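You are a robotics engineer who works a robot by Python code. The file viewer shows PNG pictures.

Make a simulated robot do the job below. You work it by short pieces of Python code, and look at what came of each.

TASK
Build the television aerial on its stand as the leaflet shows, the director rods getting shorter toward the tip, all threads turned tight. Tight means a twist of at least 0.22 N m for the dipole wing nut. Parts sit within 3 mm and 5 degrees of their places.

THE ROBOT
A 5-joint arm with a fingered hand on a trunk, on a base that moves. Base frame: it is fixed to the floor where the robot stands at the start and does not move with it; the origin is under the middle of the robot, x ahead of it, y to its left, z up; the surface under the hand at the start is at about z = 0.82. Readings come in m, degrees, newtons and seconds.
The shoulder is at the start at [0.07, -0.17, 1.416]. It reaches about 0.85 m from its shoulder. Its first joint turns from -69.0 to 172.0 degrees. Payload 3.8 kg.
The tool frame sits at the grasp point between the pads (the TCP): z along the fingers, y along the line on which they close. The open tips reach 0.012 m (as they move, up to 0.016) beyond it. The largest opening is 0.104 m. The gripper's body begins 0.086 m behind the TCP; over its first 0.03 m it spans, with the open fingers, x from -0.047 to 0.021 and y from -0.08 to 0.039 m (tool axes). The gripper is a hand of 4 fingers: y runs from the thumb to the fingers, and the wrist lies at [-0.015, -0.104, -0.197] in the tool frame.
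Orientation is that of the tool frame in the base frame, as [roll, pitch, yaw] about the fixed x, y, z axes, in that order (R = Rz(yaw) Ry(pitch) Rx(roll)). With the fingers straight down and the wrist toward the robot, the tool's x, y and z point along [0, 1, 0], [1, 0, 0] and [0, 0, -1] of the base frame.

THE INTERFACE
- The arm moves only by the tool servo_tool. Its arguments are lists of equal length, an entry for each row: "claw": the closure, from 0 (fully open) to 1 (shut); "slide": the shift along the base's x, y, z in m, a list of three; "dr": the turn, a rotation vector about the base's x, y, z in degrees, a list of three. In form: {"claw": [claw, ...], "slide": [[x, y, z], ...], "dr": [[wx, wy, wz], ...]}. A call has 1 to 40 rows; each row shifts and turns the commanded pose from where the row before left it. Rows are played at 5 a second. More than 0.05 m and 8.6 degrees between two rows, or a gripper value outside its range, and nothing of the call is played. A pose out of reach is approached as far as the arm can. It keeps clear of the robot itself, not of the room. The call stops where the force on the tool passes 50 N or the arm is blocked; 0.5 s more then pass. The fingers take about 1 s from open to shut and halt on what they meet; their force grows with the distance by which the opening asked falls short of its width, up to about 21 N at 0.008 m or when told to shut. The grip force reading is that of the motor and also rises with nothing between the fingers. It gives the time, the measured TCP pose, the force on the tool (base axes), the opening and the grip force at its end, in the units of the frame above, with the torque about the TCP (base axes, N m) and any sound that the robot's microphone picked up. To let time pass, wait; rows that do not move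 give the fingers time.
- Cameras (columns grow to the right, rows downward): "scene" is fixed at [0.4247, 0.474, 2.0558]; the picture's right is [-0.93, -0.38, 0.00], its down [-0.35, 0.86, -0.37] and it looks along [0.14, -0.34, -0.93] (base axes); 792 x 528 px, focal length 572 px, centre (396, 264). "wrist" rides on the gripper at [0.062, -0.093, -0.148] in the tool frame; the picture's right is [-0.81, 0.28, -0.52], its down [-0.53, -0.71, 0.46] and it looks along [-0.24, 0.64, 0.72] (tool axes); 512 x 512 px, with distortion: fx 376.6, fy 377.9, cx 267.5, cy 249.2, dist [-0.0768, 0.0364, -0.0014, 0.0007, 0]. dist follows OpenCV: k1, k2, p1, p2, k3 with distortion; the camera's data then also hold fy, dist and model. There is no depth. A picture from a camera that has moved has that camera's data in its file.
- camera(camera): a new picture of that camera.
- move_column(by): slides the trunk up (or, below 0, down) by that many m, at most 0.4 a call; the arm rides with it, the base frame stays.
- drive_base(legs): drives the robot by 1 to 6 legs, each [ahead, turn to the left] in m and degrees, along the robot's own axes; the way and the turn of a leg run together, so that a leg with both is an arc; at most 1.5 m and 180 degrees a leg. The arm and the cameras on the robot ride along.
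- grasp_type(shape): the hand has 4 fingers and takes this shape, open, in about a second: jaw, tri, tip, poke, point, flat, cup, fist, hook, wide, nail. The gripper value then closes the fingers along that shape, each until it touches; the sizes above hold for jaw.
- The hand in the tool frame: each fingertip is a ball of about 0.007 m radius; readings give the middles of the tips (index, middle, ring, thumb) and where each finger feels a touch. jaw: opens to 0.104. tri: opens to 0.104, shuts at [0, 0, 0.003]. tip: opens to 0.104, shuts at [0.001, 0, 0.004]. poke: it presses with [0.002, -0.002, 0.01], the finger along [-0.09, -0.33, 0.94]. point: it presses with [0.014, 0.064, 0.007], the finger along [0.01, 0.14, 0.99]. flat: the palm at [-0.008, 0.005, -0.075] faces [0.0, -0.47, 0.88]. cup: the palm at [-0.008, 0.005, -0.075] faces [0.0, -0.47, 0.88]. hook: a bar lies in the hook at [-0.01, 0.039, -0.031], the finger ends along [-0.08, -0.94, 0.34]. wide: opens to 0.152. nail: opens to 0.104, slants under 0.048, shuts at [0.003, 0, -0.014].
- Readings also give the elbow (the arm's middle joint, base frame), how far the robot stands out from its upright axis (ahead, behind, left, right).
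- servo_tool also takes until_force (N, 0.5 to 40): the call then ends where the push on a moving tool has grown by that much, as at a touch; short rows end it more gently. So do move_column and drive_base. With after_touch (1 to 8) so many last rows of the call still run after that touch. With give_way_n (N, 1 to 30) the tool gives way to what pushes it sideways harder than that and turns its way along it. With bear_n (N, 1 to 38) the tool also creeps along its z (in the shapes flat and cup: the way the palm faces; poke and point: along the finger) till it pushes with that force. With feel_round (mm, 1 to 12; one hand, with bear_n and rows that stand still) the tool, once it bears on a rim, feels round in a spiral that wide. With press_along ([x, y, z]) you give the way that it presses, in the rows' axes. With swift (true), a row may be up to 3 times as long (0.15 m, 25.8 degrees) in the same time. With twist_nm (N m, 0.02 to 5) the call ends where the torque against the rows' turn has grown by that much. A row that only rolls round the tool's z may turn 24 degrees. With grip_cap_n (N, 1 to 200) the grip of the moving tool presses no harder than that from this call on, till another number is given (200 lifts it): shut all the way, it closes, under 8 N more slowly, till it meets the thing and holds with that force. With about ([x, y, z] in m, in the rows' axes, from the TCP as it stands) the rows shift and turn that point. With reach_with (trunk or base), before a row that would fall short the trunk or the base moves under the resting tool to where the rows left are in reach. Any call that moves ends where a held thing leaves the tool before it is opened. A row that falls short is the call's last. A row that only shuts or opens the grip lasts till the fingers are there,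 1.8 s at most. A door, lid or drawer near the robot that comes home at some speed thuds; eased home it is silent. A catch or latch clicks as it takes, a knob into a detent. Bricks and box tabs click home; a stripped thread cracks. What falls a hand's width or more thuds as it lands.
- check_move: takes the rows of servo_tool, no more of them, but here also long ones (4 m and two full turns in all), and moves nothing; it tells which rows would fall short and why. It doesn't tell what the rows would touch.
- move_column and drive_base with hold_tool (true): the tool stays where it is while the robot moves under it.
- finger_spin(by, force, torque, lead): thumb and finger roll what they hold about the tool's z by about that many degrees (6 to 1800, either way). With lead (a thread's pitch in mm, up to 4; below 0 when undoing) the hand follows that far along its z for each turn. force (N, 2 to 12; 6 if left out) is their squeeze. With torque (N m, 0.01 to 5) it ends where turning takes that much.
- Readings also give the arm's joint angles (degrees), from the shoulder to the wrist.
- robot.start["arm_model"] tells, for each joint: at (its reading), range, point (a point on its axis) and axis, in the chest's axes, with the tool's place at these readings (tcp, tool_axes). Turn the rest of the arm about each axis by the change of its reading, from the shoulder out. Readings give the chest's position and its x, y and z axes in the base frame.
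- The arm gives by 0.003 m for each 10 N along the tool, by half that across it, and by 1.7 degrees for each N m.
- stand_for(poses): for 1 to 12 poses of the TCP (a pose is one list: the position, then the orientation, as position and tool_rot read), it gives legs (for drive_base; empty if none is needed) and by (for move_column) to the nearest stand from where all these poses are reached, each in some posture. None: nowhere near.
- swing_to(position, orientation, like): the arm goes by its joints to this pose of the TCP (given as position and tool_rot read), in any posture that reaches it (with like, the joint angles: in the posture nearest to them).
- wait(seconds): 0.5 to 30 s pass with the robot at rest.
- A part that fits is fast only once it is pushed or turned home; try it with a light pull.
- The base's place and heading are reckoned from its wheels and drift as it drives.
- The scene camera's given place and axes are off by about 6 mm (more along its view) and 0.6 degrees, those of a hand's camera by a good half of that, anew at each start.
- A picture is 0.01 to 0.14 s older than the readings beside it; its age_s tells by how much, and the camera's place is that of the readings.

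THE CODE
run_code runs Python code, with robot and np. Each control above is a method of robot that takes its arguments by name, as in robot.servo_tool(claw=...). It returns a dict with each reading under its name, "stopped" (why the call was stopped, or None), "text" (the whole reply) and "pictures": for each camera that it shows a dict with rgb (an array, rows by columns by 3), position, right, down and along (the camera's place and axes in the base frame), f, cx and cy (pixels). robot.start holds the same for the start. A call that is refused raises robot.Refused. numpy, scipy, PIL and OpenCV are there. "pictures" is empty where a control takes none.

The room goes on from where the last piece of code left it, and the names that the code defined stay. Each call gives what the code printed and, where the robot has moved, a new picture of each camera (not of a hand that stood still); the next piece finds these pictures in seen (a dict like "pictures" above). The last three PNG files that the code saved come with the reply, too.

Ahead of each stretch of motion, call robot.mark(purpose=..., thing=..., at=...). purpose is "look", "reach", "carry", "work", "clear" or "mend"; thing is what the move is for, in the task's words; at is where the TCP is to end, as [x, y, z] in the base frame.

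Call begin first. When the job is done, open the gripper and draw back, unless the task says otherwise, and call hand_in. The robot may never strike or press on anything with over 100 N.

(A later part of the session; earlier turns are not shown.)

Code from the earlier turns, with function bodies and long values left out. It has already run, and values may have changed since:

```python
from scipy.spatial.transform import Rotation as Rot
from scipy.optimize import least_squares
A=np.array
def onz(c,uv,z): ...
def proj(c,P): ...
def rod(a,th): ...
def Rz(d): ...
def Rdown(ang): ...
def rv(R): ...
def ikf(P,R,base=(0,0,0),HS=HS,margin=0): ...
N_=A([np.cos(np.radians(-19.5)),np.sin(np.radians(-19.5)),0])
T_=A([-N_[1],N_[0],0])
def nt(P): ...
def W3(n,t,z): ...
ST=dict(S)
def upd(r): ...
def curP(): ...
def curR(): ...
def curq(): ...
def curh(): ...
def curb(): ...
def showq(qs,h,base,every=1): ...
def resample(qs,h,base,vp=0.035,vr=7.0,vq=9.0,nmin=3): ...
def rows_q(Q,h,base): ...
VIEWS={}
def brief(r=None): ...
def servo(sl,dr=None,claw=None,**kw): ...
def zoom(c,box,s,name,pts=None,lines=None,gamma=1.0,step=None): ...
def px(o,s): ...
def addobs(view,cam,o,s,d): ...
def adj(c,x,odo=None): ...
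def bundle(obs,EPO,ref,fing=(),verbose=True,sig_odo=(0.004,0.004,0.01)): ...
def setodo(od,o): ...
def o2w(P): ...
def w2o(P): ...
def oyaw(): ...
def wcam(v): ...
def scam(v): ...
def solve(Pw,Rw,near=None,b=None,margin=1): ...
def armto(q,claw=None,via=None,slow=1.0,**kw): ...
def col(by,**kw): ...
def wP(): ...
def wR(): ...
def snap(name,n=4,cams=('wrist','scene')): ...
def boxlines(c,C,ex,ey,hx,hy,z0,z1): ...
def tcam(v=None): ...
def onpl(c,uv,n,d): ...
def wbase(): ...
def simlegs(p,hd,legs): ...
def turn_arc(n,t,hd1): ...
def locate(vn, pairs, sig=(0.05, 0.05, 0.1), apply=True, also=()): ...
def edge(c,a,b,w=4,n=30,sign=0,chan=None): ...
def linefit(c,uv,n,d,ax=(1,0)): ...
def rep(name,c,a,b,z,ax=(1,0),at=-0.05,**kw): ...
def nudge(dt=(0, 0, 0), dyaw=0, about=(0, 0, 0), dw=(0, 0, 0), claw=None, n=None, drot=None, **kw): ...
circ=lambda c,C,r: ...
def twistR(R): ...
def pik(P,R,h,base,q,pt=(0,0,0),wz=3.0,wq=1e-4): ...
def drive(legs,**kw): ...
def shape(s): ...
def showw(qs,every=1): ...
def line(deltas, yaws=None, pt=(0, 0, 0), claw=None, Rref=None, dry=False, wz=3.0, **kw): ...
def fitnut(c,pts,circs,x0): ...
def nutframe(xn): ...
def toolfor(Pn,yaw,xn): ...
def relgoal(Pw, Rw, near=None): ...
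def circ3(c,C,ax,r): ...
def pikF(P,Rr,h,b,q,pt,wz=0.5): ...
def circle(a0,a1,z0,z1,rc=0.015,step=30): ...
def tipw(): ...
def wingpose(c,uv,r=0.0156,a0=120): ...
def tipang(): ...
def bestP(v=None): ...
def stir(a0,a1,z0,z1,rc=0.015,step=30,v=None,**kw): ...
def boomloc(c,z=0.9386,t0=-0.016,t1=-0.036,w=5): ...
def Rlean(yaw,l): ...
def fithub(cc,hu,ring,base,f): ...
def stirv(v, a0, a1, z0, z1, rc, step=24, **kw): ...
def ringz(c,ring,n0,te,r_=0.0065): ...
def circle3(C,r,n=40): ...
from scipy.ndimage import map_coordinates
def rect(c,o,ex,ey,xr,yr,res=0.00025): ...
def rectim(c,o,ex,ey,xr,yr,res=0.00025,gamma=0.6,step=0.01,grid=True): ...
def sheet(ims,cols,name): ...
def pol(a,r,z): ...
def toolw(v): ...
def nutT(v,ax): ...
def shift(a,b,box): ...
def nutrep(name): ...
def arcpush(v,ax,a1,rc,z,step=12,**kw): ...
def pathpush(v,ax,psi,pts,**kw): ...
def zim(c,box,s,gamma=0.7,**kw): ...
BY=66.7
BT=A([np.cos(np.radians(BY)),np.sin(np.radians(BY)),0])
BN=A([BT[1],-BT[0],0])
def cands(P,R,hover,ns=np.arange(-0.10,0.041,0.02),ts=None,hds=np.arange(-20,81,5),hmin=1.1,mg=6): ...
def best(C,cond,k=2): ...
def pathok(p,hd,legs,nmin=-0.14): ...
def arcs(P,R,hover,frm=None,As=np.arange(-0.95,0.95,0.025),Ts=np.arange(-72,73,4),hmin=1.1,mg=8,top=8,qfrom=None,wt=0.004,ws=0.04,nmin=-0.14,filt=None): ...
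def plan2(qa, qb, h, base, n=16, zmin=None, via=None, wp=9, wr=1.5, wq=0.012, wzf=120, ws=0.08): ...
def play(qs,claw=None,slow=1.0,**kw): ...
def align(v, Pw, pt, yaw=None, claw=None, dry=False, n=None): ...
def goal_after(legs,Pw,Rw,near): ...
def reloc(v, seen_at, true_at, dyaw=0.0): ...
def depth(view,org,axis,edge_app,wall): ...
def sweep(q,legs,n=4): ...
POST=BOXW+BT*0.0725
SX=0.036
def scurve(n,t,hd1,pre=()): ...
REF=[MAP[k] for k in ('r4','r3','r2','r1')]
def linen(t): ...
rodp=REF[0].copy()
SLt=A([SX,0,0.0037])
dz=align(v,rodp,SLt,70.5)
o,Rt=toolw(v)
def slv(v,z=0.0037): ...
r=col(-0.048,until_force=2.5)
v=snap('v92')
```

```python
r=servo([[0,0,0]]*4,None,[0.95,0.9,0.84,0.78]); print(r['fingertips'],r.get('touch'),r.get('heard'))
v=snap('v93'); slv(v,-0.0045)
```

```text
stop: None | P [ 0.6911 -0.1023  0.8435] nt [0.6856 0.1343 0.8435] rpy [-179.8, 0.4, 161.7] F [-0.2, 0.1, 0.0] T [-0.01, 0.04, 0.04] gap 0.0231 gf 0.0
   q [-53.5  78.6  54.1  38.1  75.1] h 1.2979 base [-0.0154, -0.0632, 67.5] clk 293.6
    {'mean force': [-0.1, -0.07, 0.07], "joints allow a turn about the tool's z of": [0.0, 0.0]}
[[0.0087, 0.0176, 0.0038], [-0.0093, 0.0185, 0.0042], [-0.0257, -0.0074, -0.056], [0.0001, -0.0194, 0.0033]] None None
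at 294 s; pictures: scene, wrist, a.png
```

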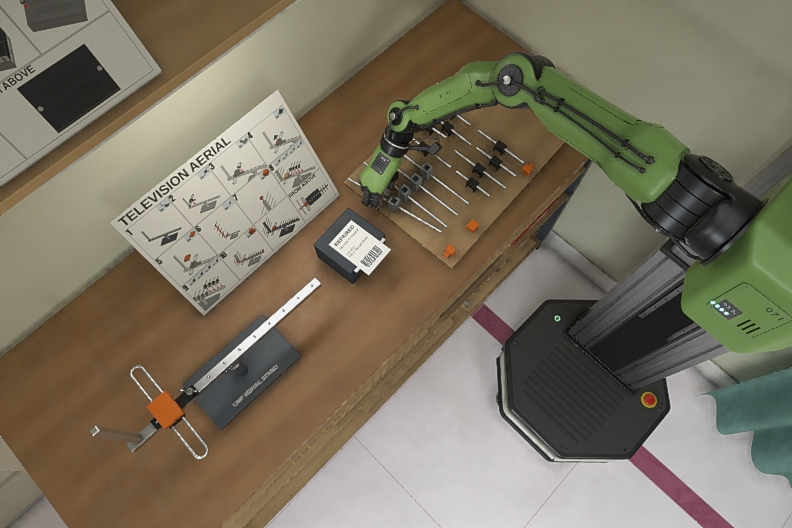

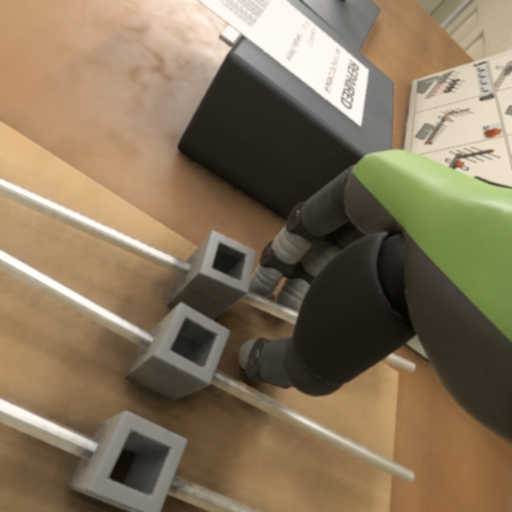

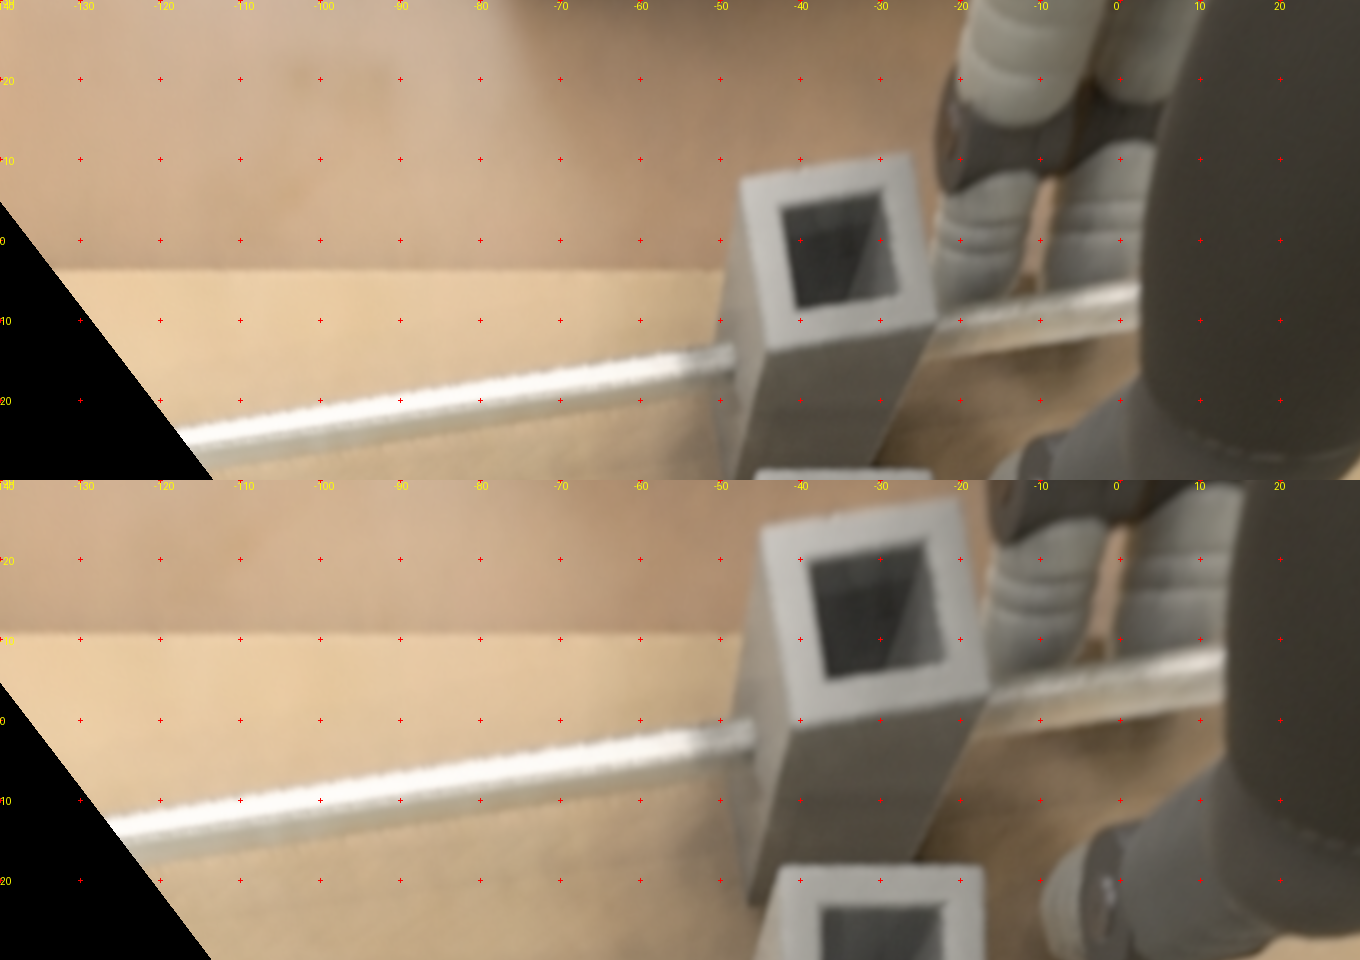

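```python
def Rt_(yaw,th): return Rdown(yaw)@rod(A([0,1.,0]),np.radians(th))
print(Rt_(70.5,25)[:,2]@N_, Rt_(70.5,25)[:,0])
b=wbase(); bb=(b[0][0],b[0][1],b[1]); S0=W3(0.652,0.1194,0.8675)
for th in (0,15,25,30,-40):
    print(th,'pick',[z.round(2).tolist() for z in ikf(S0,Rt_(79,th),bb,margin=3) if z[0]<90])
    for t in np.arange(0.32,0.56,0.04):
        p=W3(linen(t),t,0); print('    post t=%.2f'%t,[z.round(2).tolist() for z in ikf(POST+[0,0,0.044],Rt_(BY,th),(p[0],p[1],BY),HS=np.arange(1.2,1.7,0.005),margin=3) if z[0]<90])
```

```text
-0.42261826174069944 [-0.8543  0.3025  0.4226]
0 pick [[-55.28, 78.32, 58.15, 39.66, 67.98, 1.33]]
    post t=0.32 [[-53.0, 123.63, 58.02, 32.0, 123.64, 1.38]]
    post t=0.36 [[-53.01, 116.92, 66.27, 23.75, 116.93, 1.44]]
    post t=0.40 [[-53.01, 110.27, 71.65, 18.37, 110.29, 1.49]]
    post t=0.44 [[-53.01, 103.52, 75.15, 14.86, 103.53, 1.53]]
    post t=0.48 [[-53.01, 96.7, 77.14, 12.88, 96.71, 1.56]]
    post t=0.52 [[-53.01, 89.92, 77.77, 12.25, 89.93, 1.59]]
    post t=0.56 [[-53.01, 83.34, 77.15, 12.86, 83.35, 1.62]]
15 pick [[-56.99, 84.26, 46.62, 63.04, 82.44, 1.26]]
    post t=0.32 []
    post t=0.36 [[-45.72, 117.53, 51.15, 52.35, 127.36, 1.33]]
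    post t=0.40 [[-47.73, 109.61, 59.56, 43.13, 119.24, 1.42]]
    post t=0.44 [[-49.25, 103.01, 63.68, 38.59, 112.47, 1.47]]
    post t=0.48 [[-50.57, 96.94, 65.82, 36.22, 106.26, 1.52]]
    post t=0.52 [[-51.78, 91.26, 66.61, 35.34, 100.46, 1.55]]
    post t=0.56 [[-52.9, 85.94, 66.36, 35.61, 95.02, 1.58]]
25 pick [[-55.98, 87.54, 36.83, 80.73, 91.88, 1.2]]
    post t=0.32 []
    post t=0.36 []
    post t=0.40 [[-42.12, 111.55, 48.65, 62.64, 128.66, 1.33]]
    post t=0.44 [[-45.3, 103.56, 55.3, 55.03, 120.12, 1.41]]
    post t=0.48 [[-47.59, 97.39, 58.0, 51.91, 113.54, 1.47]]
    post t=0.52 [[-49.55, 91.96, 59.01, 50.74, 107.77, 1.51]]
    post t=0.56 [[-51.32, 87.06, 58.92, 50.85, 102.56, 1.54]]
30 pick [[-54.62, 89.31, 30.88, 90.62, 97.11, 1.16]]
    post t=0.32 []
    post t=0.36 []
    post t=0.40 []
    post t=0.44 [[-42.56, 104.38, 50.62, 63.74, 124.9, 1.37]]
    post t=0.48 [[-45.56, 97.79, 53.99, 59.79, 117.67, 1.44]]
    post t=0.52 [[-47.95, 92.33, 55.19, 58.38, 111.72, 1.48]]
    post t=0.56 [[-50.05, 87.53, 55.18, 58.4, 106.48, 1.52]]
-40 pick []
    post t=0.32 [[22.34, 32.82, 48.48, -29.57, -14.97, 1.66]]
    post t=0.36 [[13.84, 34.43, 56.09, -30.11, -10.01, 1.67]]
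    post t=0.40 [[3.67, 38.3, 66.24, -32.09, -2.86, 1.67]]
    post t=0.44 [[-58.7, 110.91, 100.05, -43.38, 87.8, 1.52], [-6.78, 43.71, 77.15, -35.1, 5.86, 1.66]]
    post t=0.48 [[-46.28, 91.33, 104.3, -45.18, 64.77, 1.53], [-20.27, 54.54, 90.62, -39.68, 20.69, 1.62]]
    post t=0.52 []
    post t=0.56 []
at 294 s; pictures: none, as the robot has not moved
```

```python
TH_=26
o,Rt=toolw(VIEWS['v93']); S4=o+Rt@A([0.0352,-0.0012,-0.0245]); S4[2]=0.8695; y4=twistR(Rt)[0]+8.5; print(nt(S4),y4)
Rg=Rt_(y4,TH_); GS=A([0,0,0.0038]); ey=Rg[:,1]
Pg=S4+[0,0,-0.0078]+ey*0.0015-Rg@GS
robot.mark(purpose='reach',thing='reflector sleeve',at=[float(z) for z in Pg])
col(0.036)
xg=relgoal(Pg,Rg,near=A([-56,88,36,82,92])); print(xg)
qs=plan2(curq(),xg[:5],curh(),curb()); showw(qs,4)
play(qs,claw=0.745)
col(Pg[2]+0.022-wP()[2])
v=snap('v94'); c=wcam(v); print(ST['fingertips'])
ex=np.cross(ey,[0,0,1.])
def gapview(v,S,ex,ey):
    c=wcam(v); o,Rt=toolw(v); F=A(ST['fingertips'])[[0,1,3]]@Rt.T+o; print('tips rel sleeve top',((F-S)@np.c_[ex,ey,[0,0,1]]).round(4).tolist())
    sheet([rectim(c,S,ex,-ey,(-0.04,0.04),(-0.03,0.06),0.0001,gamma=0.7)],1,'a.png')
gapview(v,S4,ex,ey)
```

```text
[0.6514 0.1197 0.8695] 78.76734814880466
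stop: None | P [ 0.6916 -0.1013  0.8783] nt [0.6857 0.1354 0.8783] rpy [-179.9, 0.3, 161.6] F [0.3, 0.3, 0.0] T [-0.02, -0.01, 0.05] gap 0.0234 gf 0.1
   q [-53.6  78.7  54.   38.2  75.2] h 1.3317 base [-0.0154, -0.0632, 67.5] clk 294.7
[-55.6482  87.911   35.7675  82.4795  92.9443   1.1892]
[-54.  79.  54.  38.  75.] tcp [0.686 0.122 0.878] yaw 70 lean 0 knuckle [0.685 0.172 0.918] cam [0.622 0.029 1.026]
[-55.  82.  49.  50.  80.] tcp [0.678 0.122 0.907] yaw 73 lean 6 knuckle [0.68  0.172 0.947] cam [0.638 0.028 1.062]
[-56.  84.  45.  62.  84.] tcp [0.67  0.122 0.939] yaw 76 lean 13 knuckle [0.674 0.173 0.978] cam [0.652 0.028 1.098]
[-56.  86.  40.  72.  89.] tcp [0.662 0.121 0.973] yaw 78 lean 20 knuckle [0.669 0.173 1.01 ] cam [0.664 0.029 1.133]
[-56.  88.  36.  82.  93.] tcp [0.653 0.121 1.008] yaw 79 lean 26 knuckle [0.663 0.173 1.044] cam [0.675 0.03  1.168]
stop: None | P [ 0.6603 -0.092   1.01  ] nt [0.6531 0.1337 1.01  ] rpy [179.9, -26.2, 170.3] F [-0.3, 0.8, -0.2] T [-0.01, 0.02, 0.03] gap 0.0265 gf 0.0
   q [-55.5  87.9  35.6  82.7  93.1] h 1.3317 base [-0.0154, -0.0632, 67.5] clk 296.5
    {"joints allow a turn about the tool's z of": [0.0, 0.0]}
stop: None | P [ 0.66   -0.0924  0.885 ] nt [0.653  0.1332 0.885 ] rpy [179.9, -26.2, 170.4] F [0.2, -0.6, -0.4] T [0.01, -0.02, 0.01] gap 0.0265 gf 0.0
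   q [-55.6  87.9  35.6  82.8  93.1] h 1.2094 base [-0.0154, -0.0632, 67.5] clk 298.5
[[0.0086, 0.02, 0.0045], [-0.0088, 0.0199, 0.004], [-0.0257, -0.0074, -0.056], [-0.0007, -0.0193, 0.004]]
tips rel sleeve top [[-0.0069, 0.0203, 0.016], [0.009, 0.0202, 0.0088], [0.0017, -0.019, 0.0123]]
at 298 s; pictures: scene, wrist, a.png
```

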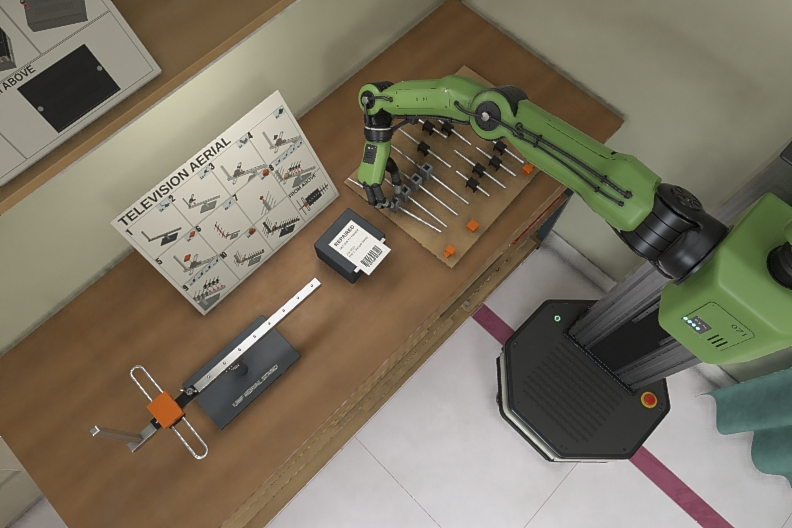

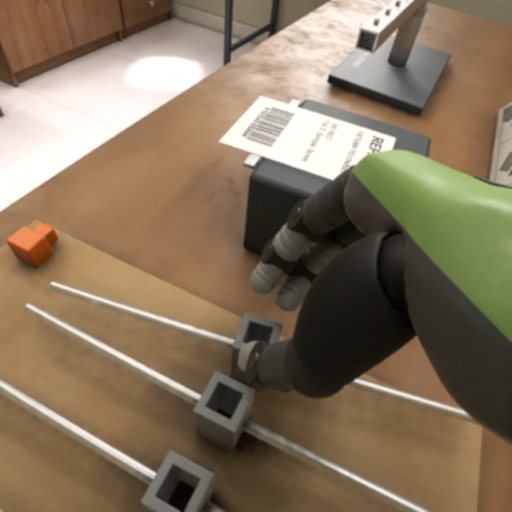

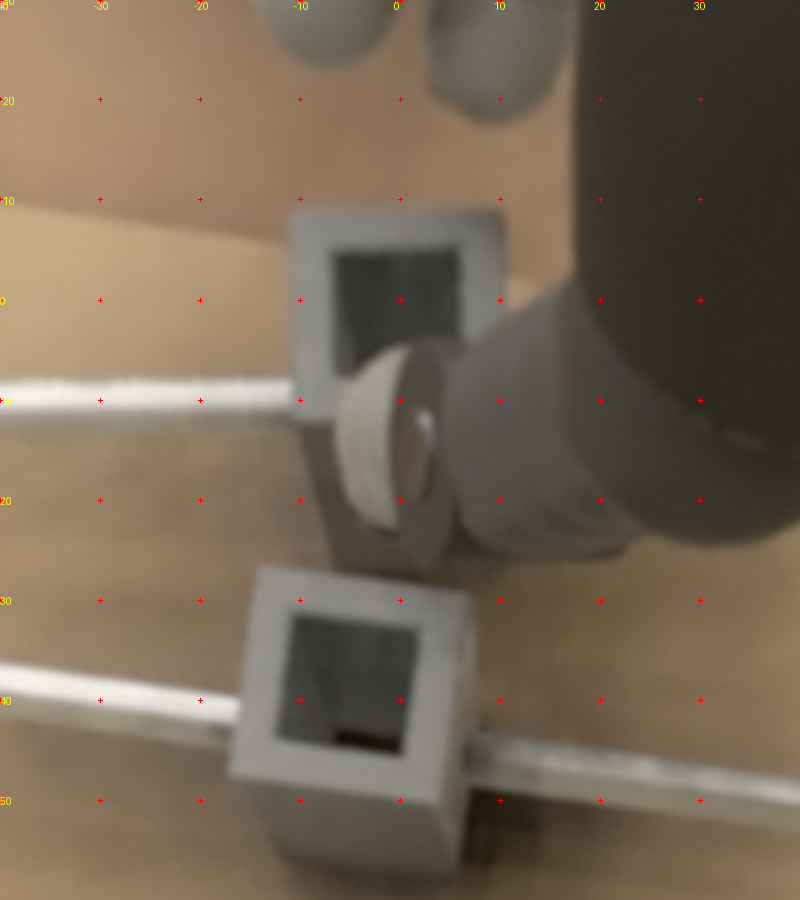

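```python
rise=nudge(dw=ey*0.0016-ex*0.0015,n=1)
r=col(-0.0223-rise,until_force=2); print(r['fingertips'],r.get('touch'))
v=snap('v95'); gapview(v,S4,ex,ey)
```

```text
stop: None | P [ 0.6575 -0.0906  0.8816] nt [0.65   0.1341 0.8816] rpy [179.9, -26.3, 170.4] F [0.2, 0.0, -0.1] T [0.03, -0.03, 0.02] gap 0.0265 gf 0.0
   q [-55.6  87.7  36.3  82.1  93. ] h 1.2094 base [-0.0154, -0.0632, 67.5] clk 298.9
    {"joints allow a turn about the tool's z of": [0.0, 0.0]}
stop: None | P [ 0.659  -0.0914  0.8648] nt [0.6517 0.1338 0.8648] rpy [179.9, -26.1, 170.2] F [0.2, 1.0, -1.0] T [0.02, 0.01, 0.0] gap 0.0273 gf 0.1
   q [-55.6  87.7  36.5  81.7  92.9] h 1.1916 base [-0.0154, -0.0632, 67.5] clk 300.6
[[0.0086, 0.02, 0.0045], [-0.0088, 0.0199, 0.004], [-0.0257, -0.0074, -0.056], [-0.0008, -0.021, 0.0023]] None
tips rel sleeve top [[-0.0083, 0.0212, -0.0051], [0.0076, 0.0211, -0.0123], [0.0011, -0.0198, -0.0072]]
at 301 s; pictures: scene, wrist, a.png
```

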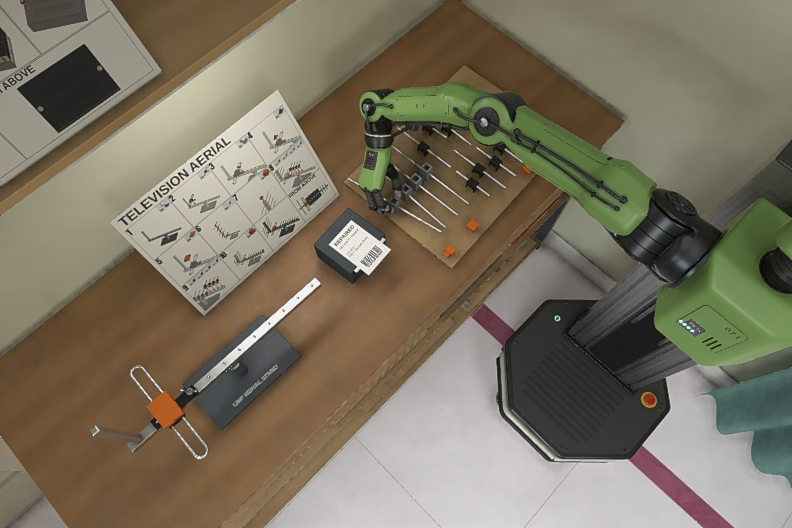

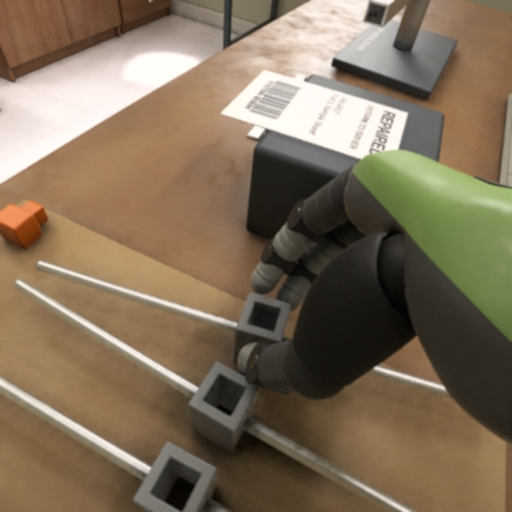

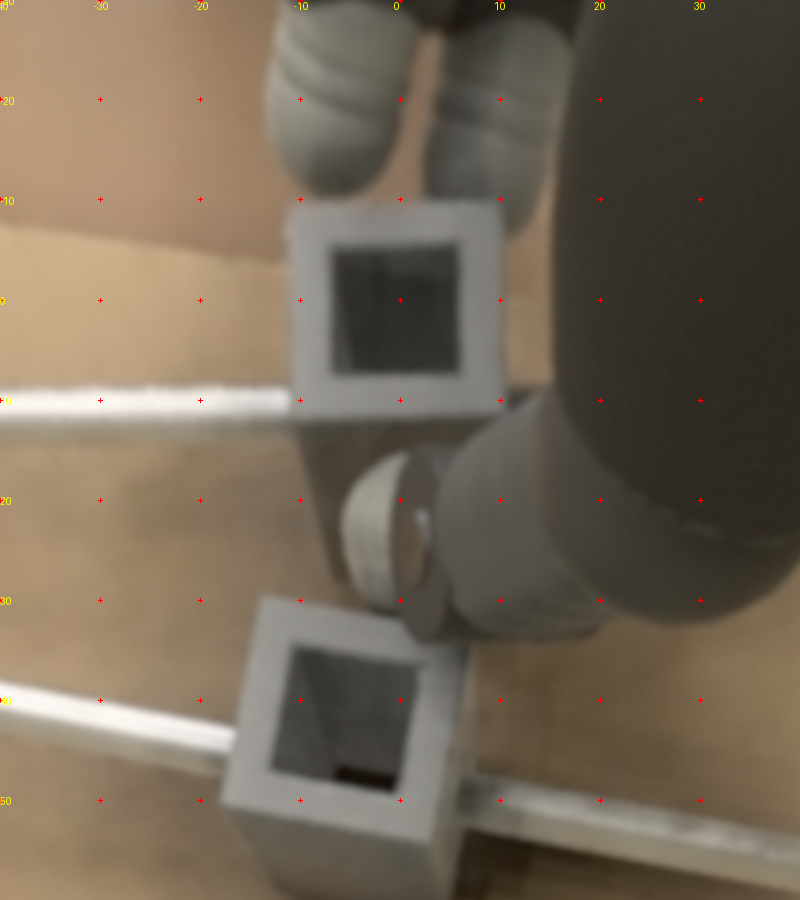

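```python
r=servo([[0,0,0]],None,1.0,grip_cap_n=12); print(r['fingertips'],r.get('touch'))
robot.mark(purpose='carry',thing='reflector rod',at=[float(z) for z in POST+[0,0,-0.135]])
r=col(0.05); print(r['fingertips'],r.get('touch'))
v=snap('v96'); tc=tcam(v)
Rh=rod(A([0,1.,0]),np.radians(-TH_))  # level axes in the tool frame
hx,hy,hz=-Rh[:,0],Rh[:,1],-Rh[:,2]
print(Rg@hx,Rg@hz)
def inhand(v,top=0.0068):
    tc=tcam(v); sheet([rectim(tc,GS+hz*zz,hx,-hy,(-0.14,0.03),(-0.025,0.025),0.000125,gamma=0.7) for zz in (top,top-0.02)],1,'a.png')
inhand(v)
```

```text
stop: None | P [ 0.6588 -0.0916  0.8646] nt [0.6516 0.1336 0.8646] rpy [179.9, -26.1, 170.2] F [0.1, -0.6, 0.5] T [0.01, -0.02, 0.0] gap 0.0182 gf 12.1
   q [-55.7  87.7  36.5  81.7  92.9] h 1.1917 base [-0.0154, -0.0632, 67.5] clk 301.5
    {'mean force': [0.19, 0.12, 0.0], 'touch': [[0.0088, 0.0094, 0.004], [-0.0079, 0.0097, 0.004], None, [0.0001, -0.0121, 0.0035]], "joints allow a turn about the tool's z of": [0.0, 0.0]}
[[0.0094, 0.0152, 0.004], [-0.008, 0.0148, 0.0042], [-0.0257, -0.0074, -0.056], [-0.0001, -0.0189, 0.0032]] [[0.0088, 0.0094, 0.004], [-0.0079, 0.0097, 0.004], None, [0.0001, -0.0121, 0.0035]]
stop: None | P [ 0.6583 -0.091   0.9135] nt [0.6509 0.134  0.9135] rpy [179.8, -26.1, 170.2] F [-0.3, -0.3, -0.4] T [0.01, -0.01, 0.03] gap 0.0179 gf 12.4
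   q [-55.7  87.7  36.3  82.1  93. ] h 1.241 base [-0.0154, -0.0632, 67.5] clk 302.7
    {'touch': [[0.0088, 0.0099, 0.0036], [-0.0087, 0.0097, 0.0041], None, [-0.0007, -0.0123, 0.0026]]}
[[0.0094, 0.0152, 0.004], [-0.0092, 0.0145, 0.004], [-0.0251, -0.0061, -0.0649], [-0.0001, -0.0167, 0.0037]] [[0.0088, 0.0099, 0.0036], [-0.0087, 0.0097, 0.0041], None, [-0.0007, -0.0123, 0.0026]]
[ 0.9808 -0.1948 -0.    ] [-0. -0.  1.]
at 303 s; pictures: scene, wrist, a.png
```

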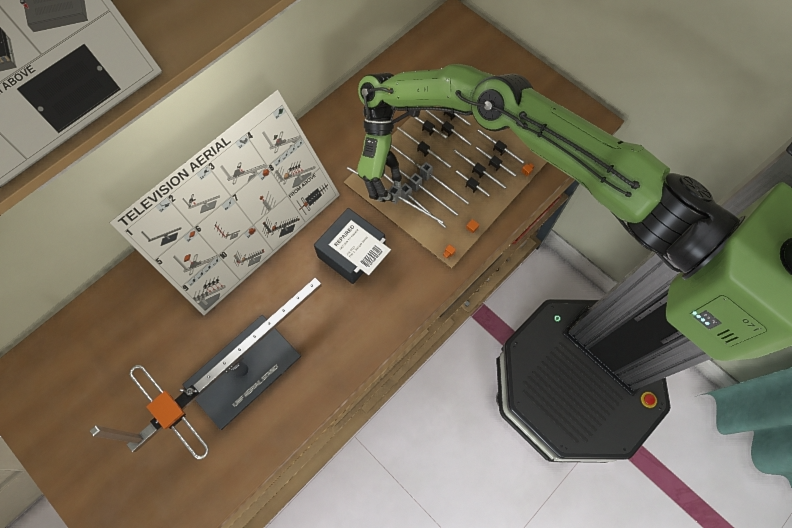

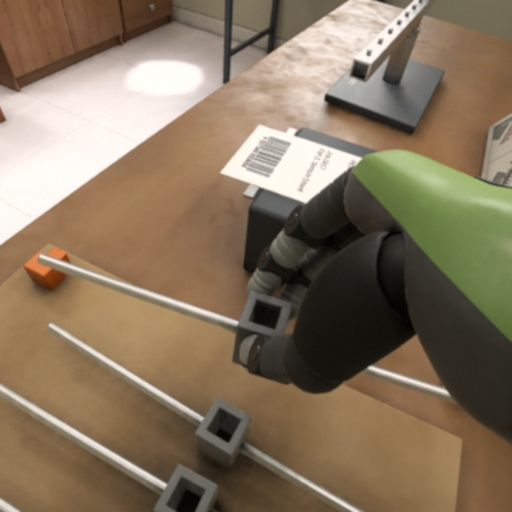

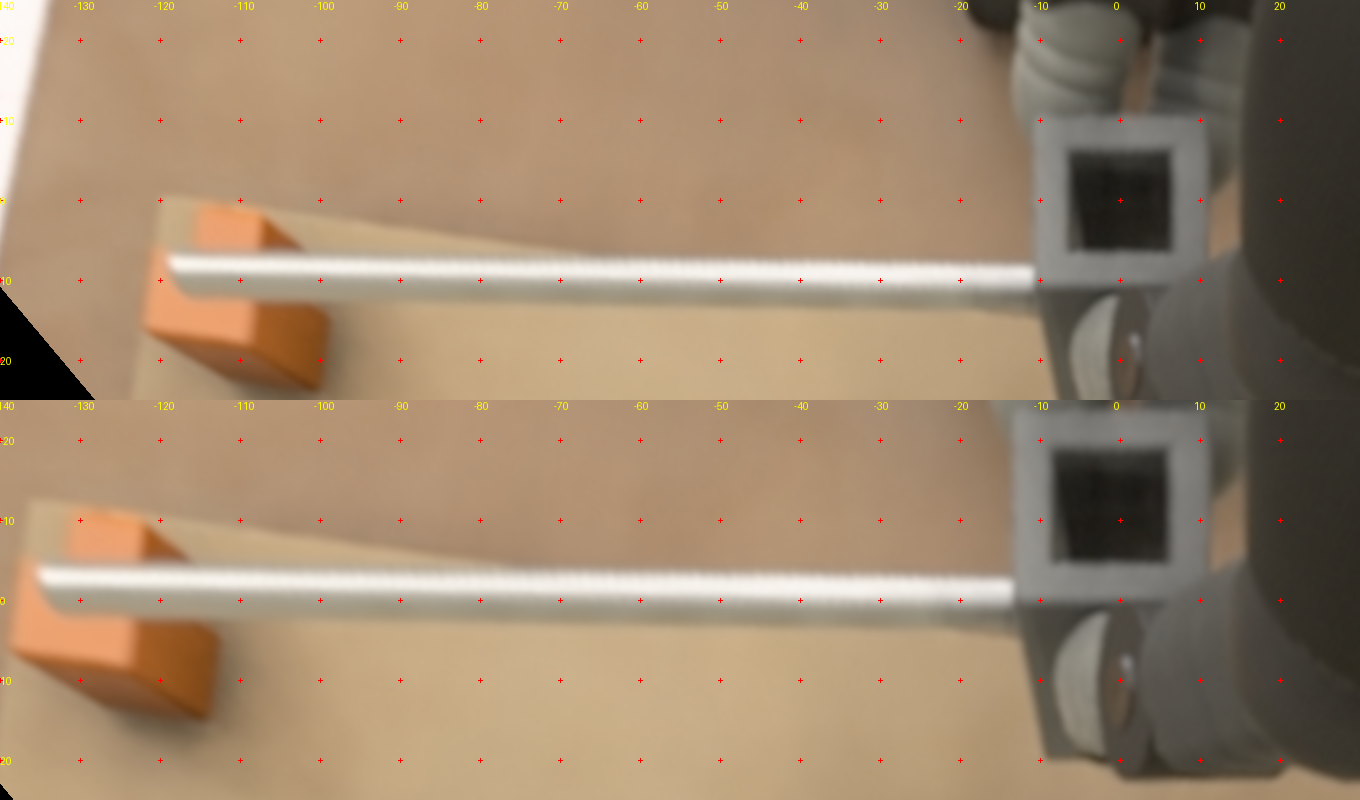

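```python
sc=scam(VIEWS['v96'])
for z in (1.2,1.3,1.4,1.5,1.6): print(z,[nt(onz(sc,uv,z)).round(3).tolist() for uv in ((0,213),(150,102),(290,2))])
def gradprof(c,u,nrm,w):
    s=np.arange(-w,w+0.01,0.25); P=u+s[:,None]*nrm; tg=A([-nrm[1],nrm[0]]); img=c['avg']
    pr=np.mean([np.stack([map_coordinates(img[...,k],[(P+tg*d)[:,1],(P+tg*d)[:,0]],order=1,mode='nearest') for k in range(3)],-1) for d in (-1,0,1)],0)
    pr=(np.clip(pr,1,255)/255.)**1.5*255
    from scipy.ndimage import gaussian_filter1d
    g=np.linalg.norm(gaussian_filter1d(pr,2.5,axis=0,order=1),axis=1)*4; pk=[i for i in range(1,len(s)-1) if g[i]>=g[i-1] and g[i]>g[i+1]]
    if not pk: return None
    i=max(pk,key=lambda i:g[i]*np.exp(-(s[i]/w)**2)); den=g[i-1]-2*g[i]+g[i+1]
    return s[i]+0.25*0.5*(g[i-1]-g[i+1])/den,g[i]
def fitpose(c,segs,t0,R0,sig=(0.02,0.02,0.02,5,5,5),ws=(5,2.5,1.8),gmin=1.5,name=None,box=None,s=4,step=4.0):
    # segs: (A,B) edges or (A,B,r,side) rod outlines in the thing's frame; solves its shift and turn (about its own axes, degrees)
    sig=A(sig,float); x=np.zeros(6); t0=A(t0,float)
    def pose(x): return t0+R0@x[:3],R0@Rot.from_rotvec(np.radians(x[3:])).as_matrix()
    def ends(sg,t,R):
        a,b=t+R@A(sg[0],float),t+R@A(sg[1],float)
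        if len(sg)>2: m=np.cross(b-a,a-c['position']); m=m/np.linalg.norm(m)*sg[2]*sg[3]; a,b=a+m,b+m
        return a,b
    for w in ws:
        t,R=pose(x); obs=[]
        for k,sg in enumerate(segs):
            a,b=ends(sg,t,R); ua,ub=proj(c,A([a,b])); n=int(np.clip(np.linalg.norm(ub-ua)/step,2,14))
            for f_ in (np.arange(n)+0.5)/n:
                u,u2=proj(c,A([a+(b-a)*f_,a+(b-a)*(f_+0.01)]))
                if not(3<u[0]<c['avg'].shape[1]-4 and 3<u[1]<c['avg'].shape[0]-4): continue
                tg=(u2-u)/np.linalg.norm(u2-u); nr=A([tg[1],-tg[0]]); e=gradprof(c,u,nr,w)
                if e and e[1]>gmin: obs.append((k,f_,u+nr*e[0],nr))
        K=A([o_[0] for o_ in obs]); Fr=A([o_[1] for o_ in obs])[:,None]; U=A([o_[2] for o_ in obs]); Nn=A([o_[3] for o_ in obs])
        def f(x):
            t,R=pose(x); E=A([ends(sg,t,R) for sg in segs]); return np.r_[((proj(c,E[K,0]+(E[K,1]-E[K,0])*Fr)-U)*Nn).sum(1),x/sig*0.5]
        S=least_squares(f,x,loss='cauchy',f_scale=0.5,x_scale=[1e-3]*3+[1]*3); x=S.x
    res=f(x)[:-6]; t,R=pose(x); sd=np.sqrt(np.diag(np.linalg.inv(S.jac.T@S.jac)))*0.5
    print('fit mm',(x[:3]*1000).round(2),'deg',x[3:].round(2),'| sd',np.r_[sd[:3]*1000,sd[3:]].round(2),'n',len(res),'inl %.2f'%np.mean(np.abs(res)<0.8))
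    if name:
        L=[proj(c,np.linspace(*ends(sg,t,R),6)) for sg in segs]; al=np.clip(np.vstack(L),0,511)
        zoom(c,box or (max(0,al[:,0].min()-10),max(0,al[:,1].min()-10),min(512,al[:,0].max()+10),min(512,al[:,1].max()+10)),s,name,lines=L,gamma=0.7)
    return t,R
def sq(h,z,cut=0.0012): return [((-h+cut,h,z),(h-cut,h,z)),((-h,-h+cut,z),(-h,h-cut,z)),((h,-h+cut,z),(h,h-cut,z)),((-h+cut,-h,z),(h-cut,-h,z))]
SLV=sq(0.0065,0)+sq(0.011,0)[:2]+[((0.011,-0.004,0),(0.011,0.009,0)),((-0.010,-0.011,0),(0.0,-0.011,0)),((-0.011,-0.011,-0.012),(-0.011,-0.011,-0.038)),((-0.0105,-0.011,-0.04),(-0.007,-0.011,-0.04))]
SLV+=[((-0.127,0,-0.02),(-0.016,0,-0.02),0.003,s_) for s_ in (1,-1)]+[((0.085,0,-0.02),(0.122,0,-0.02),0.003,s_) for s_ in (1,-1)]
Hh=np.c_[hx,hy,hz]
tS,RS=fitpose(tcam(VIEWS['v96']),SLV,GS+hz*0.0068,Hh,name='a.png',s=3.5)
```

```text
1.2 [[1.007, 0.699, 1.2], [0.995, 0.391, 1.2], [0.975, 0.058, 1.2]]
1.3 [[0.916, 0.685, 1.3], [0.905, 0.412, 1.3], [0.888, 0.119, 1.3]]
1.4 [[0.825, 0.67, 1.4], [0.816, 0.434, 1.4], [0.801, 0.18, 1.4]]
1.5 [[0.735, 0.656, 1.5], [0.727, 0.456, 1.5], [0.714, 0.241, 1.5]]
1.6 [[0.644, 0.642, 1.6], [0.638, 0.478, 1.6], [0.627, 0.302, 1.6]]
fit mm [-0.07  1.29 -2.38] deg [-2.6   0.72 -0.5 ] | sd [0.12 0.49 0.87 0.3  0.43 0.24] n 98 inl 0.94
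at 303 s; pictures: a.png
```

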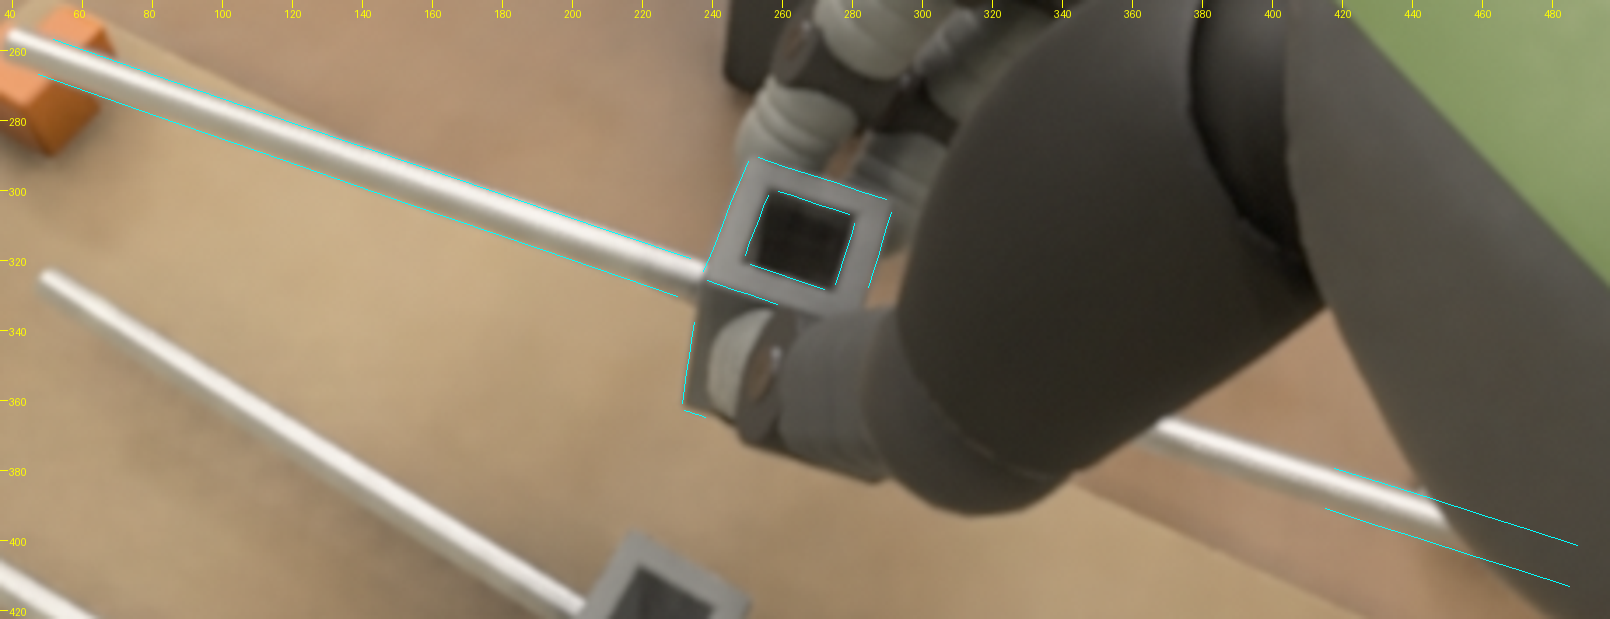

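```python
SLV=SLV[:-2]+[((0.052,0,-0.02),(0.078,0,-0.02),0.003,s_) for s_ in (1,-1)]
def Rup(yaw): return Rz(yaw-90)
_=fitpose(wcam(VIEWS['v95']),SLV,S4-ey*0.001,Rup(y4),sig=(0.02,0.02,0.002,5,5,5))
_=fitpose(wcam(VIEWS['v94']),SLV[:2]+SLV[4:6]+SLV[8:],S4-ey*0.0015,Rup(y4),sig=(0.02,0.02,0.002,5,5,5))
SLV0=sq(0.0065,0)+sq(0.011,0)+[((-0.011,-0.011,-0.003),(-0.011,-0.011,-0.038))]+[((-0.1,0,-0.02),(-0.016,0,-0.02),0.003,s_) for s_ in (1,-1)]+[((0.02,0,-0.02),(0.12,0,-0.02),0.003,s_) for s_ in (1,-1)]+[((-0.010,-0.011,-0.04),(0.009,-0.011,-0.04))]
for k in ('v89','v90'): _=fitpose(wcam(VIEWS[k]),SLV0,REF[1],Rup(70.5),sig=(0.02,0.02,0.002,5,5,5),name='b.png')
tS,RS=fitpose(tcam(VIEWS['v96']),SLV,GS+hz*0.0068,Hh,sig=(0.02,0.02,0.001,5,5,5),name='a.png',s=3.5)
```

```text
fit mm [-0.53  1.37 -2.21] deg [-1.38 -1.11  0.09] | sd [0.12 0.49 0.85 0.32 0.44 0.24] n 100 inl 0.90
fit mm [ -1.89   9.18 -14.98] deg [-6.63 -1.82 -0.43] | sd [0.37 1.89 3.07 1.49 0.57 0.32] n 75 inl 0.99
fit mm [ 0.41  0.77 -2.95] deg [ 1.75 -0.74  1.17] | sd [0.14 0.24 0.77 0.2  0.46 0.16] n 113 inl 0.88
fit mm [ 0.4   1.05 -4.14] deg [-0.81  0.53  0.13] | sd [0.1  0.15 0.37 0.18 0.42 0.16] n 136 inl 0.88
fit mm [-0.06  1.23 -2.26] deg [-2.54  0.73 -0.46] | sd [0.12 0.49 0.86 0.31 0.43 0.24] n 102 inl 0.96
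at 303 s; pictures: b.png, a.png
```

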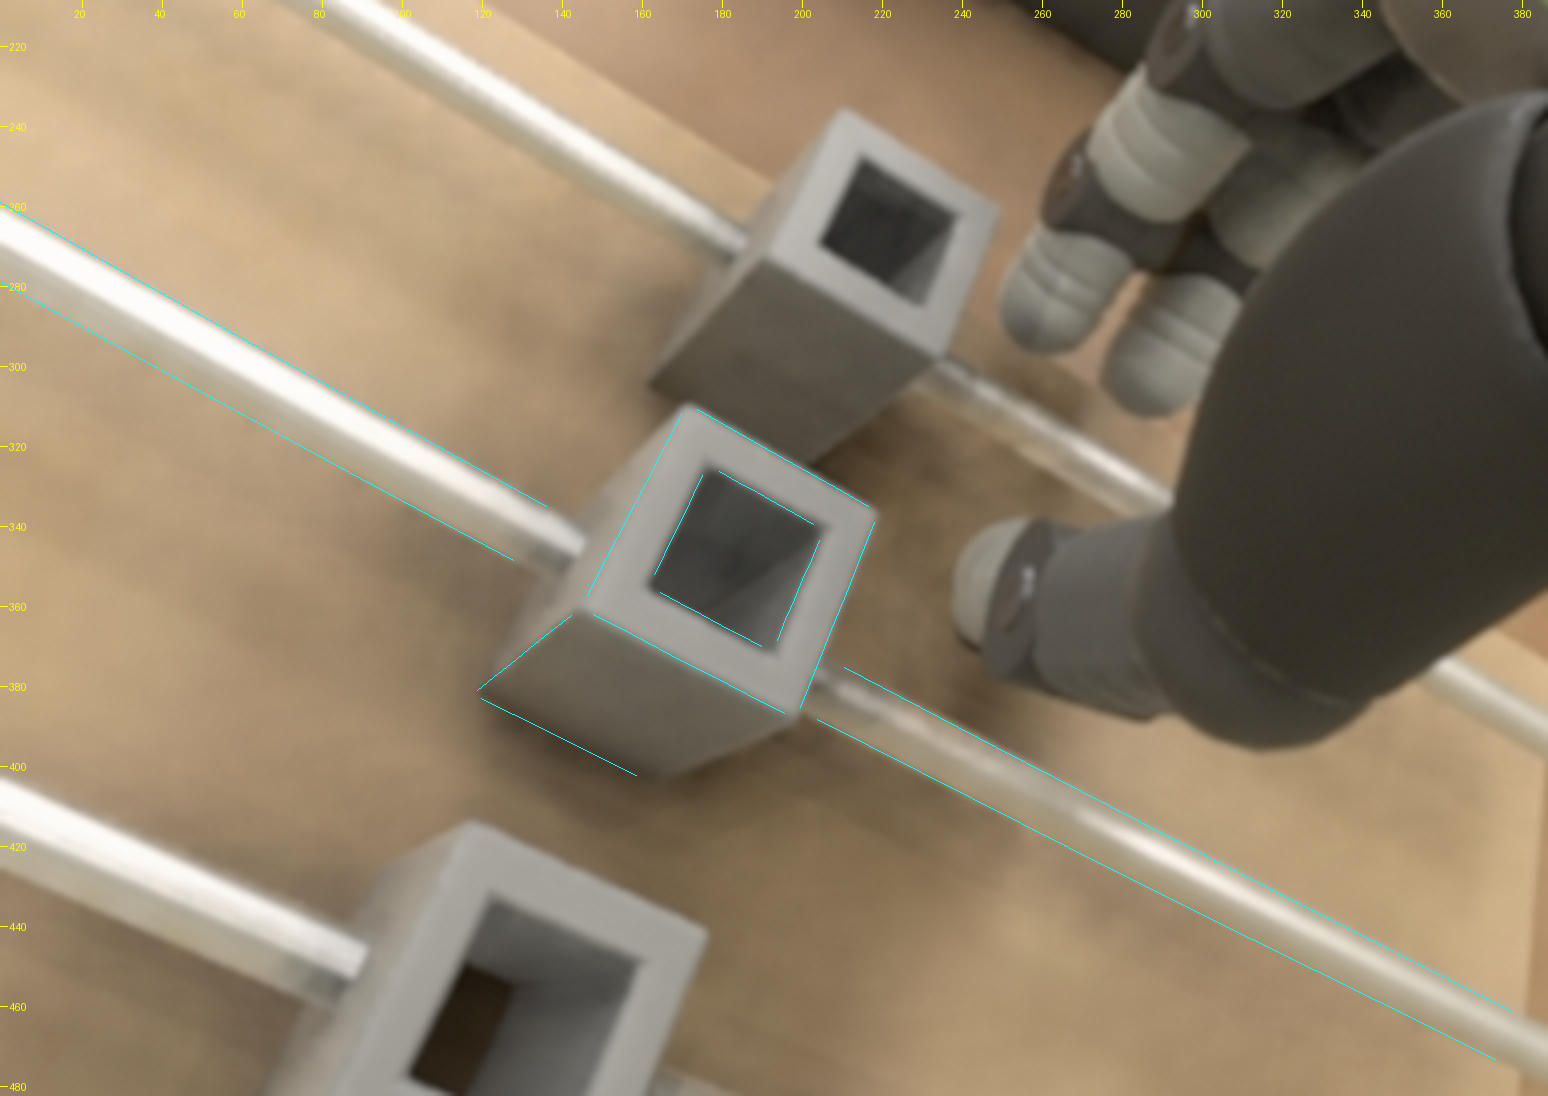

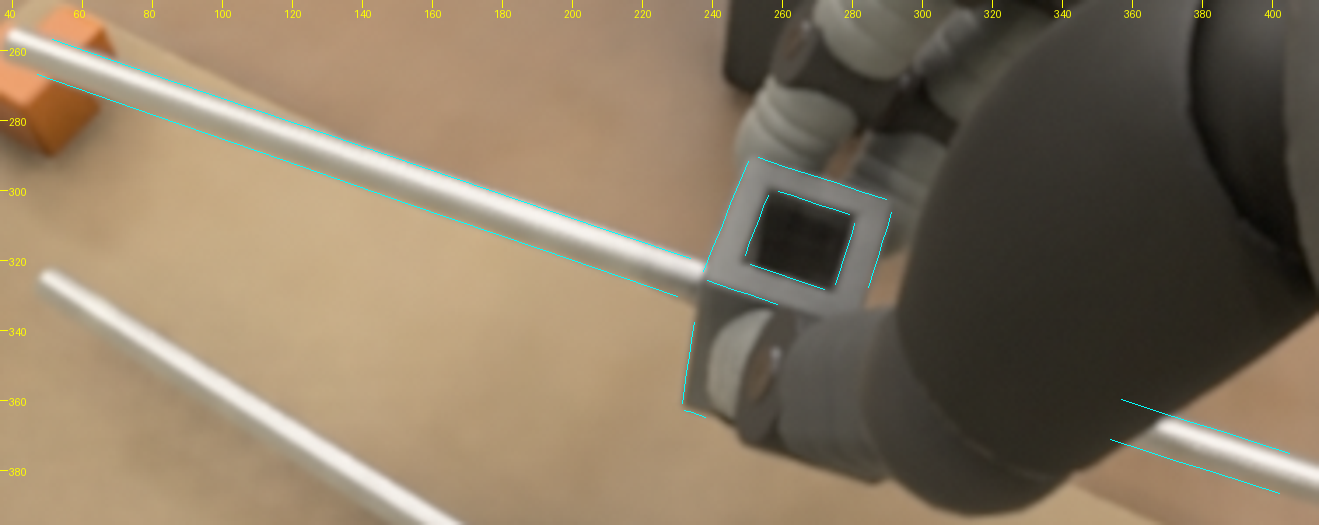

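```python
def mk_slv(ho=0.01075):
    return sq(0.0065,0)+sq(ho,0)[:2]+[((ho,-0.004,0),(ho,0.009,0)),((-0.010,-ho,0),(0.0,-ho,0)),((-ho,-ho,-0.012),(-ho,-ho,-0.038)),((-0.0105,-ho,-0.04),(-0.007,-ho,-0.04))]+[((-0.127,0,-0.02),(-0.016,0,-0.02),0.003,s_) for s_ in (1,-1)]+[((0.055,0,-0.02),(0.078,0,-0.02),0.003,s_) for s_ in (1,-1)]
SLV=mk_slv()
t95,R95=fitpose(wcam(VIEWS['v95']),SLV,S4-ey*0.001,Rup(y4),sig=(0.02,0.02,0.0002,5,5,5))
BIAS=R95.T@Rup(y4)
def held(v,top=0.0063,t0=None,R0=None,**kw):
    t,R=fitpose(tcam(v),SLV,GS+hz*top if t0 is None else t0,Hh if R0 is None else R0@BIAS.T,sig=(0.02,0.02,0.0002,5,5,5),**kw); R=R@BIAS
    print('   in hand: top',(Hh.T@(t-GS)*1000).round(1),'tilt',np.degrees(rv(Hh.T@R)).round(1)); return t,R
tS,RS=held(VIEWS['v96'])
def toolfor(Pbottom,tS,RS,yaw=None):
    Rw=Rup(BY if yaw is None else yaw)@RS.T; return A(Pbottom)-Rw@(tS+RS@A([0,0,-0.04])),Rw
legs=[[0.46-nt(wbase()[0])[1],0]]; print(nt(simlegs(*wbase(),legs)[0]))
Pw,Rw=toolfor(POST+BN*0.0-BT*0.0+[0,0,0.012],tS,RS); xg=goal_after(legs,Pw,Rw,[-46,100,56,53,116]); print(xg)
```

```text
fit mm [-0.48  0.06 -0.01] deg [-0.65 -0.82  0.25] | sd [0.09 0.13 0.19 0.29 0.41 0.22] n 100 inl 0.90
fit mm [-0.06  0.17  0.02] deg [-2.04  0.92 -0.36] | sd [0.09 0.13 0.2  0.25 0.41 0.23] n 101 inl 0.86
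   in hand: top [-0.1  0.2  6.3] tilt [-1.4  1.7 -0.6]
[0.0408 0.4586 0.    ]
[-45.4764 100.5375  57.1561  53.0975 115.511    1.4425]
at 303 s; pictures: none, as the robot has not moved
```

```python
col(xg[5]+0.003-curh())
qs=plan2(curq(),xg[:5],curh(),curb()); showw(qs,4)
play(qs)
r=drive(legs); print(r['fingertips'],r.get('touch'))
v=snap('v97'); c=wcam(v)
tS,RS=held(v,t0=tS,R0=RS)
PB=POST.copy(); PB[2]=0.9386
sheet([rectim(c,PB,BN,-BT,(-0.06,0.06),(-0.06,0.12),0.0002,gamma=0.7)],1,'a.png')
```

```text
stop: None | P [ 0.6596 -0.0913  1.1172] nt [0.6522 0.1341 1.1172] rpy [179.9, -26.4, 170.2] F [0.2, 0.8, -0.2] T [-0.02, 0.0, -0.03] gap 0.0178 gf 12.1
   q [-55.6  87.9  35.9  82.6  93.2] h 1.4428 base [-0.0154, -0.0632, 67.5] clk 305.6
    {'touch': [[0.0085, 0.01, 0.0025], [-0.0087, 0.0105, 0.0039], None, [-0.0007, -0.0119, 0.0033]]}
[-56.  88.  36.  83.  93.] tcp [0.651 0.122 1.119] yaw 79 lean 26 knuckle [0.662 0.174 1.155] cam [0.675 0.031 1.279]
[-53.  91.  41.  77.  98.] tcp [0.643 0.171 1.125] yaw 78 lean 26 knuckle [0.654 0.223 1.161] cam [0.665 0.079 1.285]
[-50.  94.  46.  70. 103.] tcp [0.634 0.22  1.134] yaw 76 lean 26 knuckle [0.647 0.271 1.171] cam [0.651 0.126 1.293]
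[-48.  97.  52.  62. 109.] tcp [0.624 0.269 1.145] yaw 72 lean 25 knuckle [0.639 0.318 1.182] cam [0.633 0.173 1.304]
[-45. 101.  57.  53. 116.] tcp [0.613 0.317 1.159] yaw 68 lean 24 knuckle [0.632 0.365 1.197] cam [0.612 0.22  1.317]
stop: None | P [0.684  0.1033 1.1586] nt [0.6103 0.3257 1.1586] rpy [178.5, -23.9, 159.8] F [0.5, -0.1, 0.3] T [-0.02, 0.02, 0.01] gap 0.0178 gf 11.8
   q [-45.7 100.4  57.1  53.  114.9] h 1.4454 base [-0.0154, -0.0632, 67.5] clk 307.6
    {'touch': [[0.0087, 0.0102, 0.0029], [-0.0096, 0.0102, 0.004], None, [-0.0012, -0.0117, 0.0022]], "joints allow a turn about the tool's z of": [0.0, 0.0]}
stop: None | P [0.8779 0.5582 1.1596] nt [0.6412 0.8192 1.1596] rpy [178.3, -24.0, 158.8] F [0.8, 0.1, -0.2] T [0.03, 0.0, -0.01] gap 0.0179 gf 11.5
   q [-45.7 100.4  57.2  52.9 114.8] h 1.4453 base [0.1772, 0.4047, 66.8] clk 310.7
    {'touch': [[0.0085, 0.0094, 0.0029], [-0.0091, 0.0101, 0.0036], None, [0.0005, -0.0125, 0.0027]]}
   base by wheels [0.0394 0.4428] hd 65.2 | by command [0.0414 0.4575] hd 66.2
[[0.0094, 0.0152, 0.004], [-0.0092, 0.0145, 0.004], [-0.0249, -0.005, -0.065], [-0.0003, -0.017, 0.003]] [[0.0085, 0.0094, 0.0029], [-0.0091, 0.0101, 0.0036], None, [0.0005, -0.0125, 0.0027]]
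fit mm [-0.09 -0.17 -0.01] deg [ 2.08 -0.22  0.95] | sd [0.08 0.14 0.2  0.27 0.4  0.24] n 100 inl 0.84
   in hand: top [-0.1  0.   6.3] tilt [0.7 1.5 0.3]
at 311 s; pictures: scene, wrist, a.png
```

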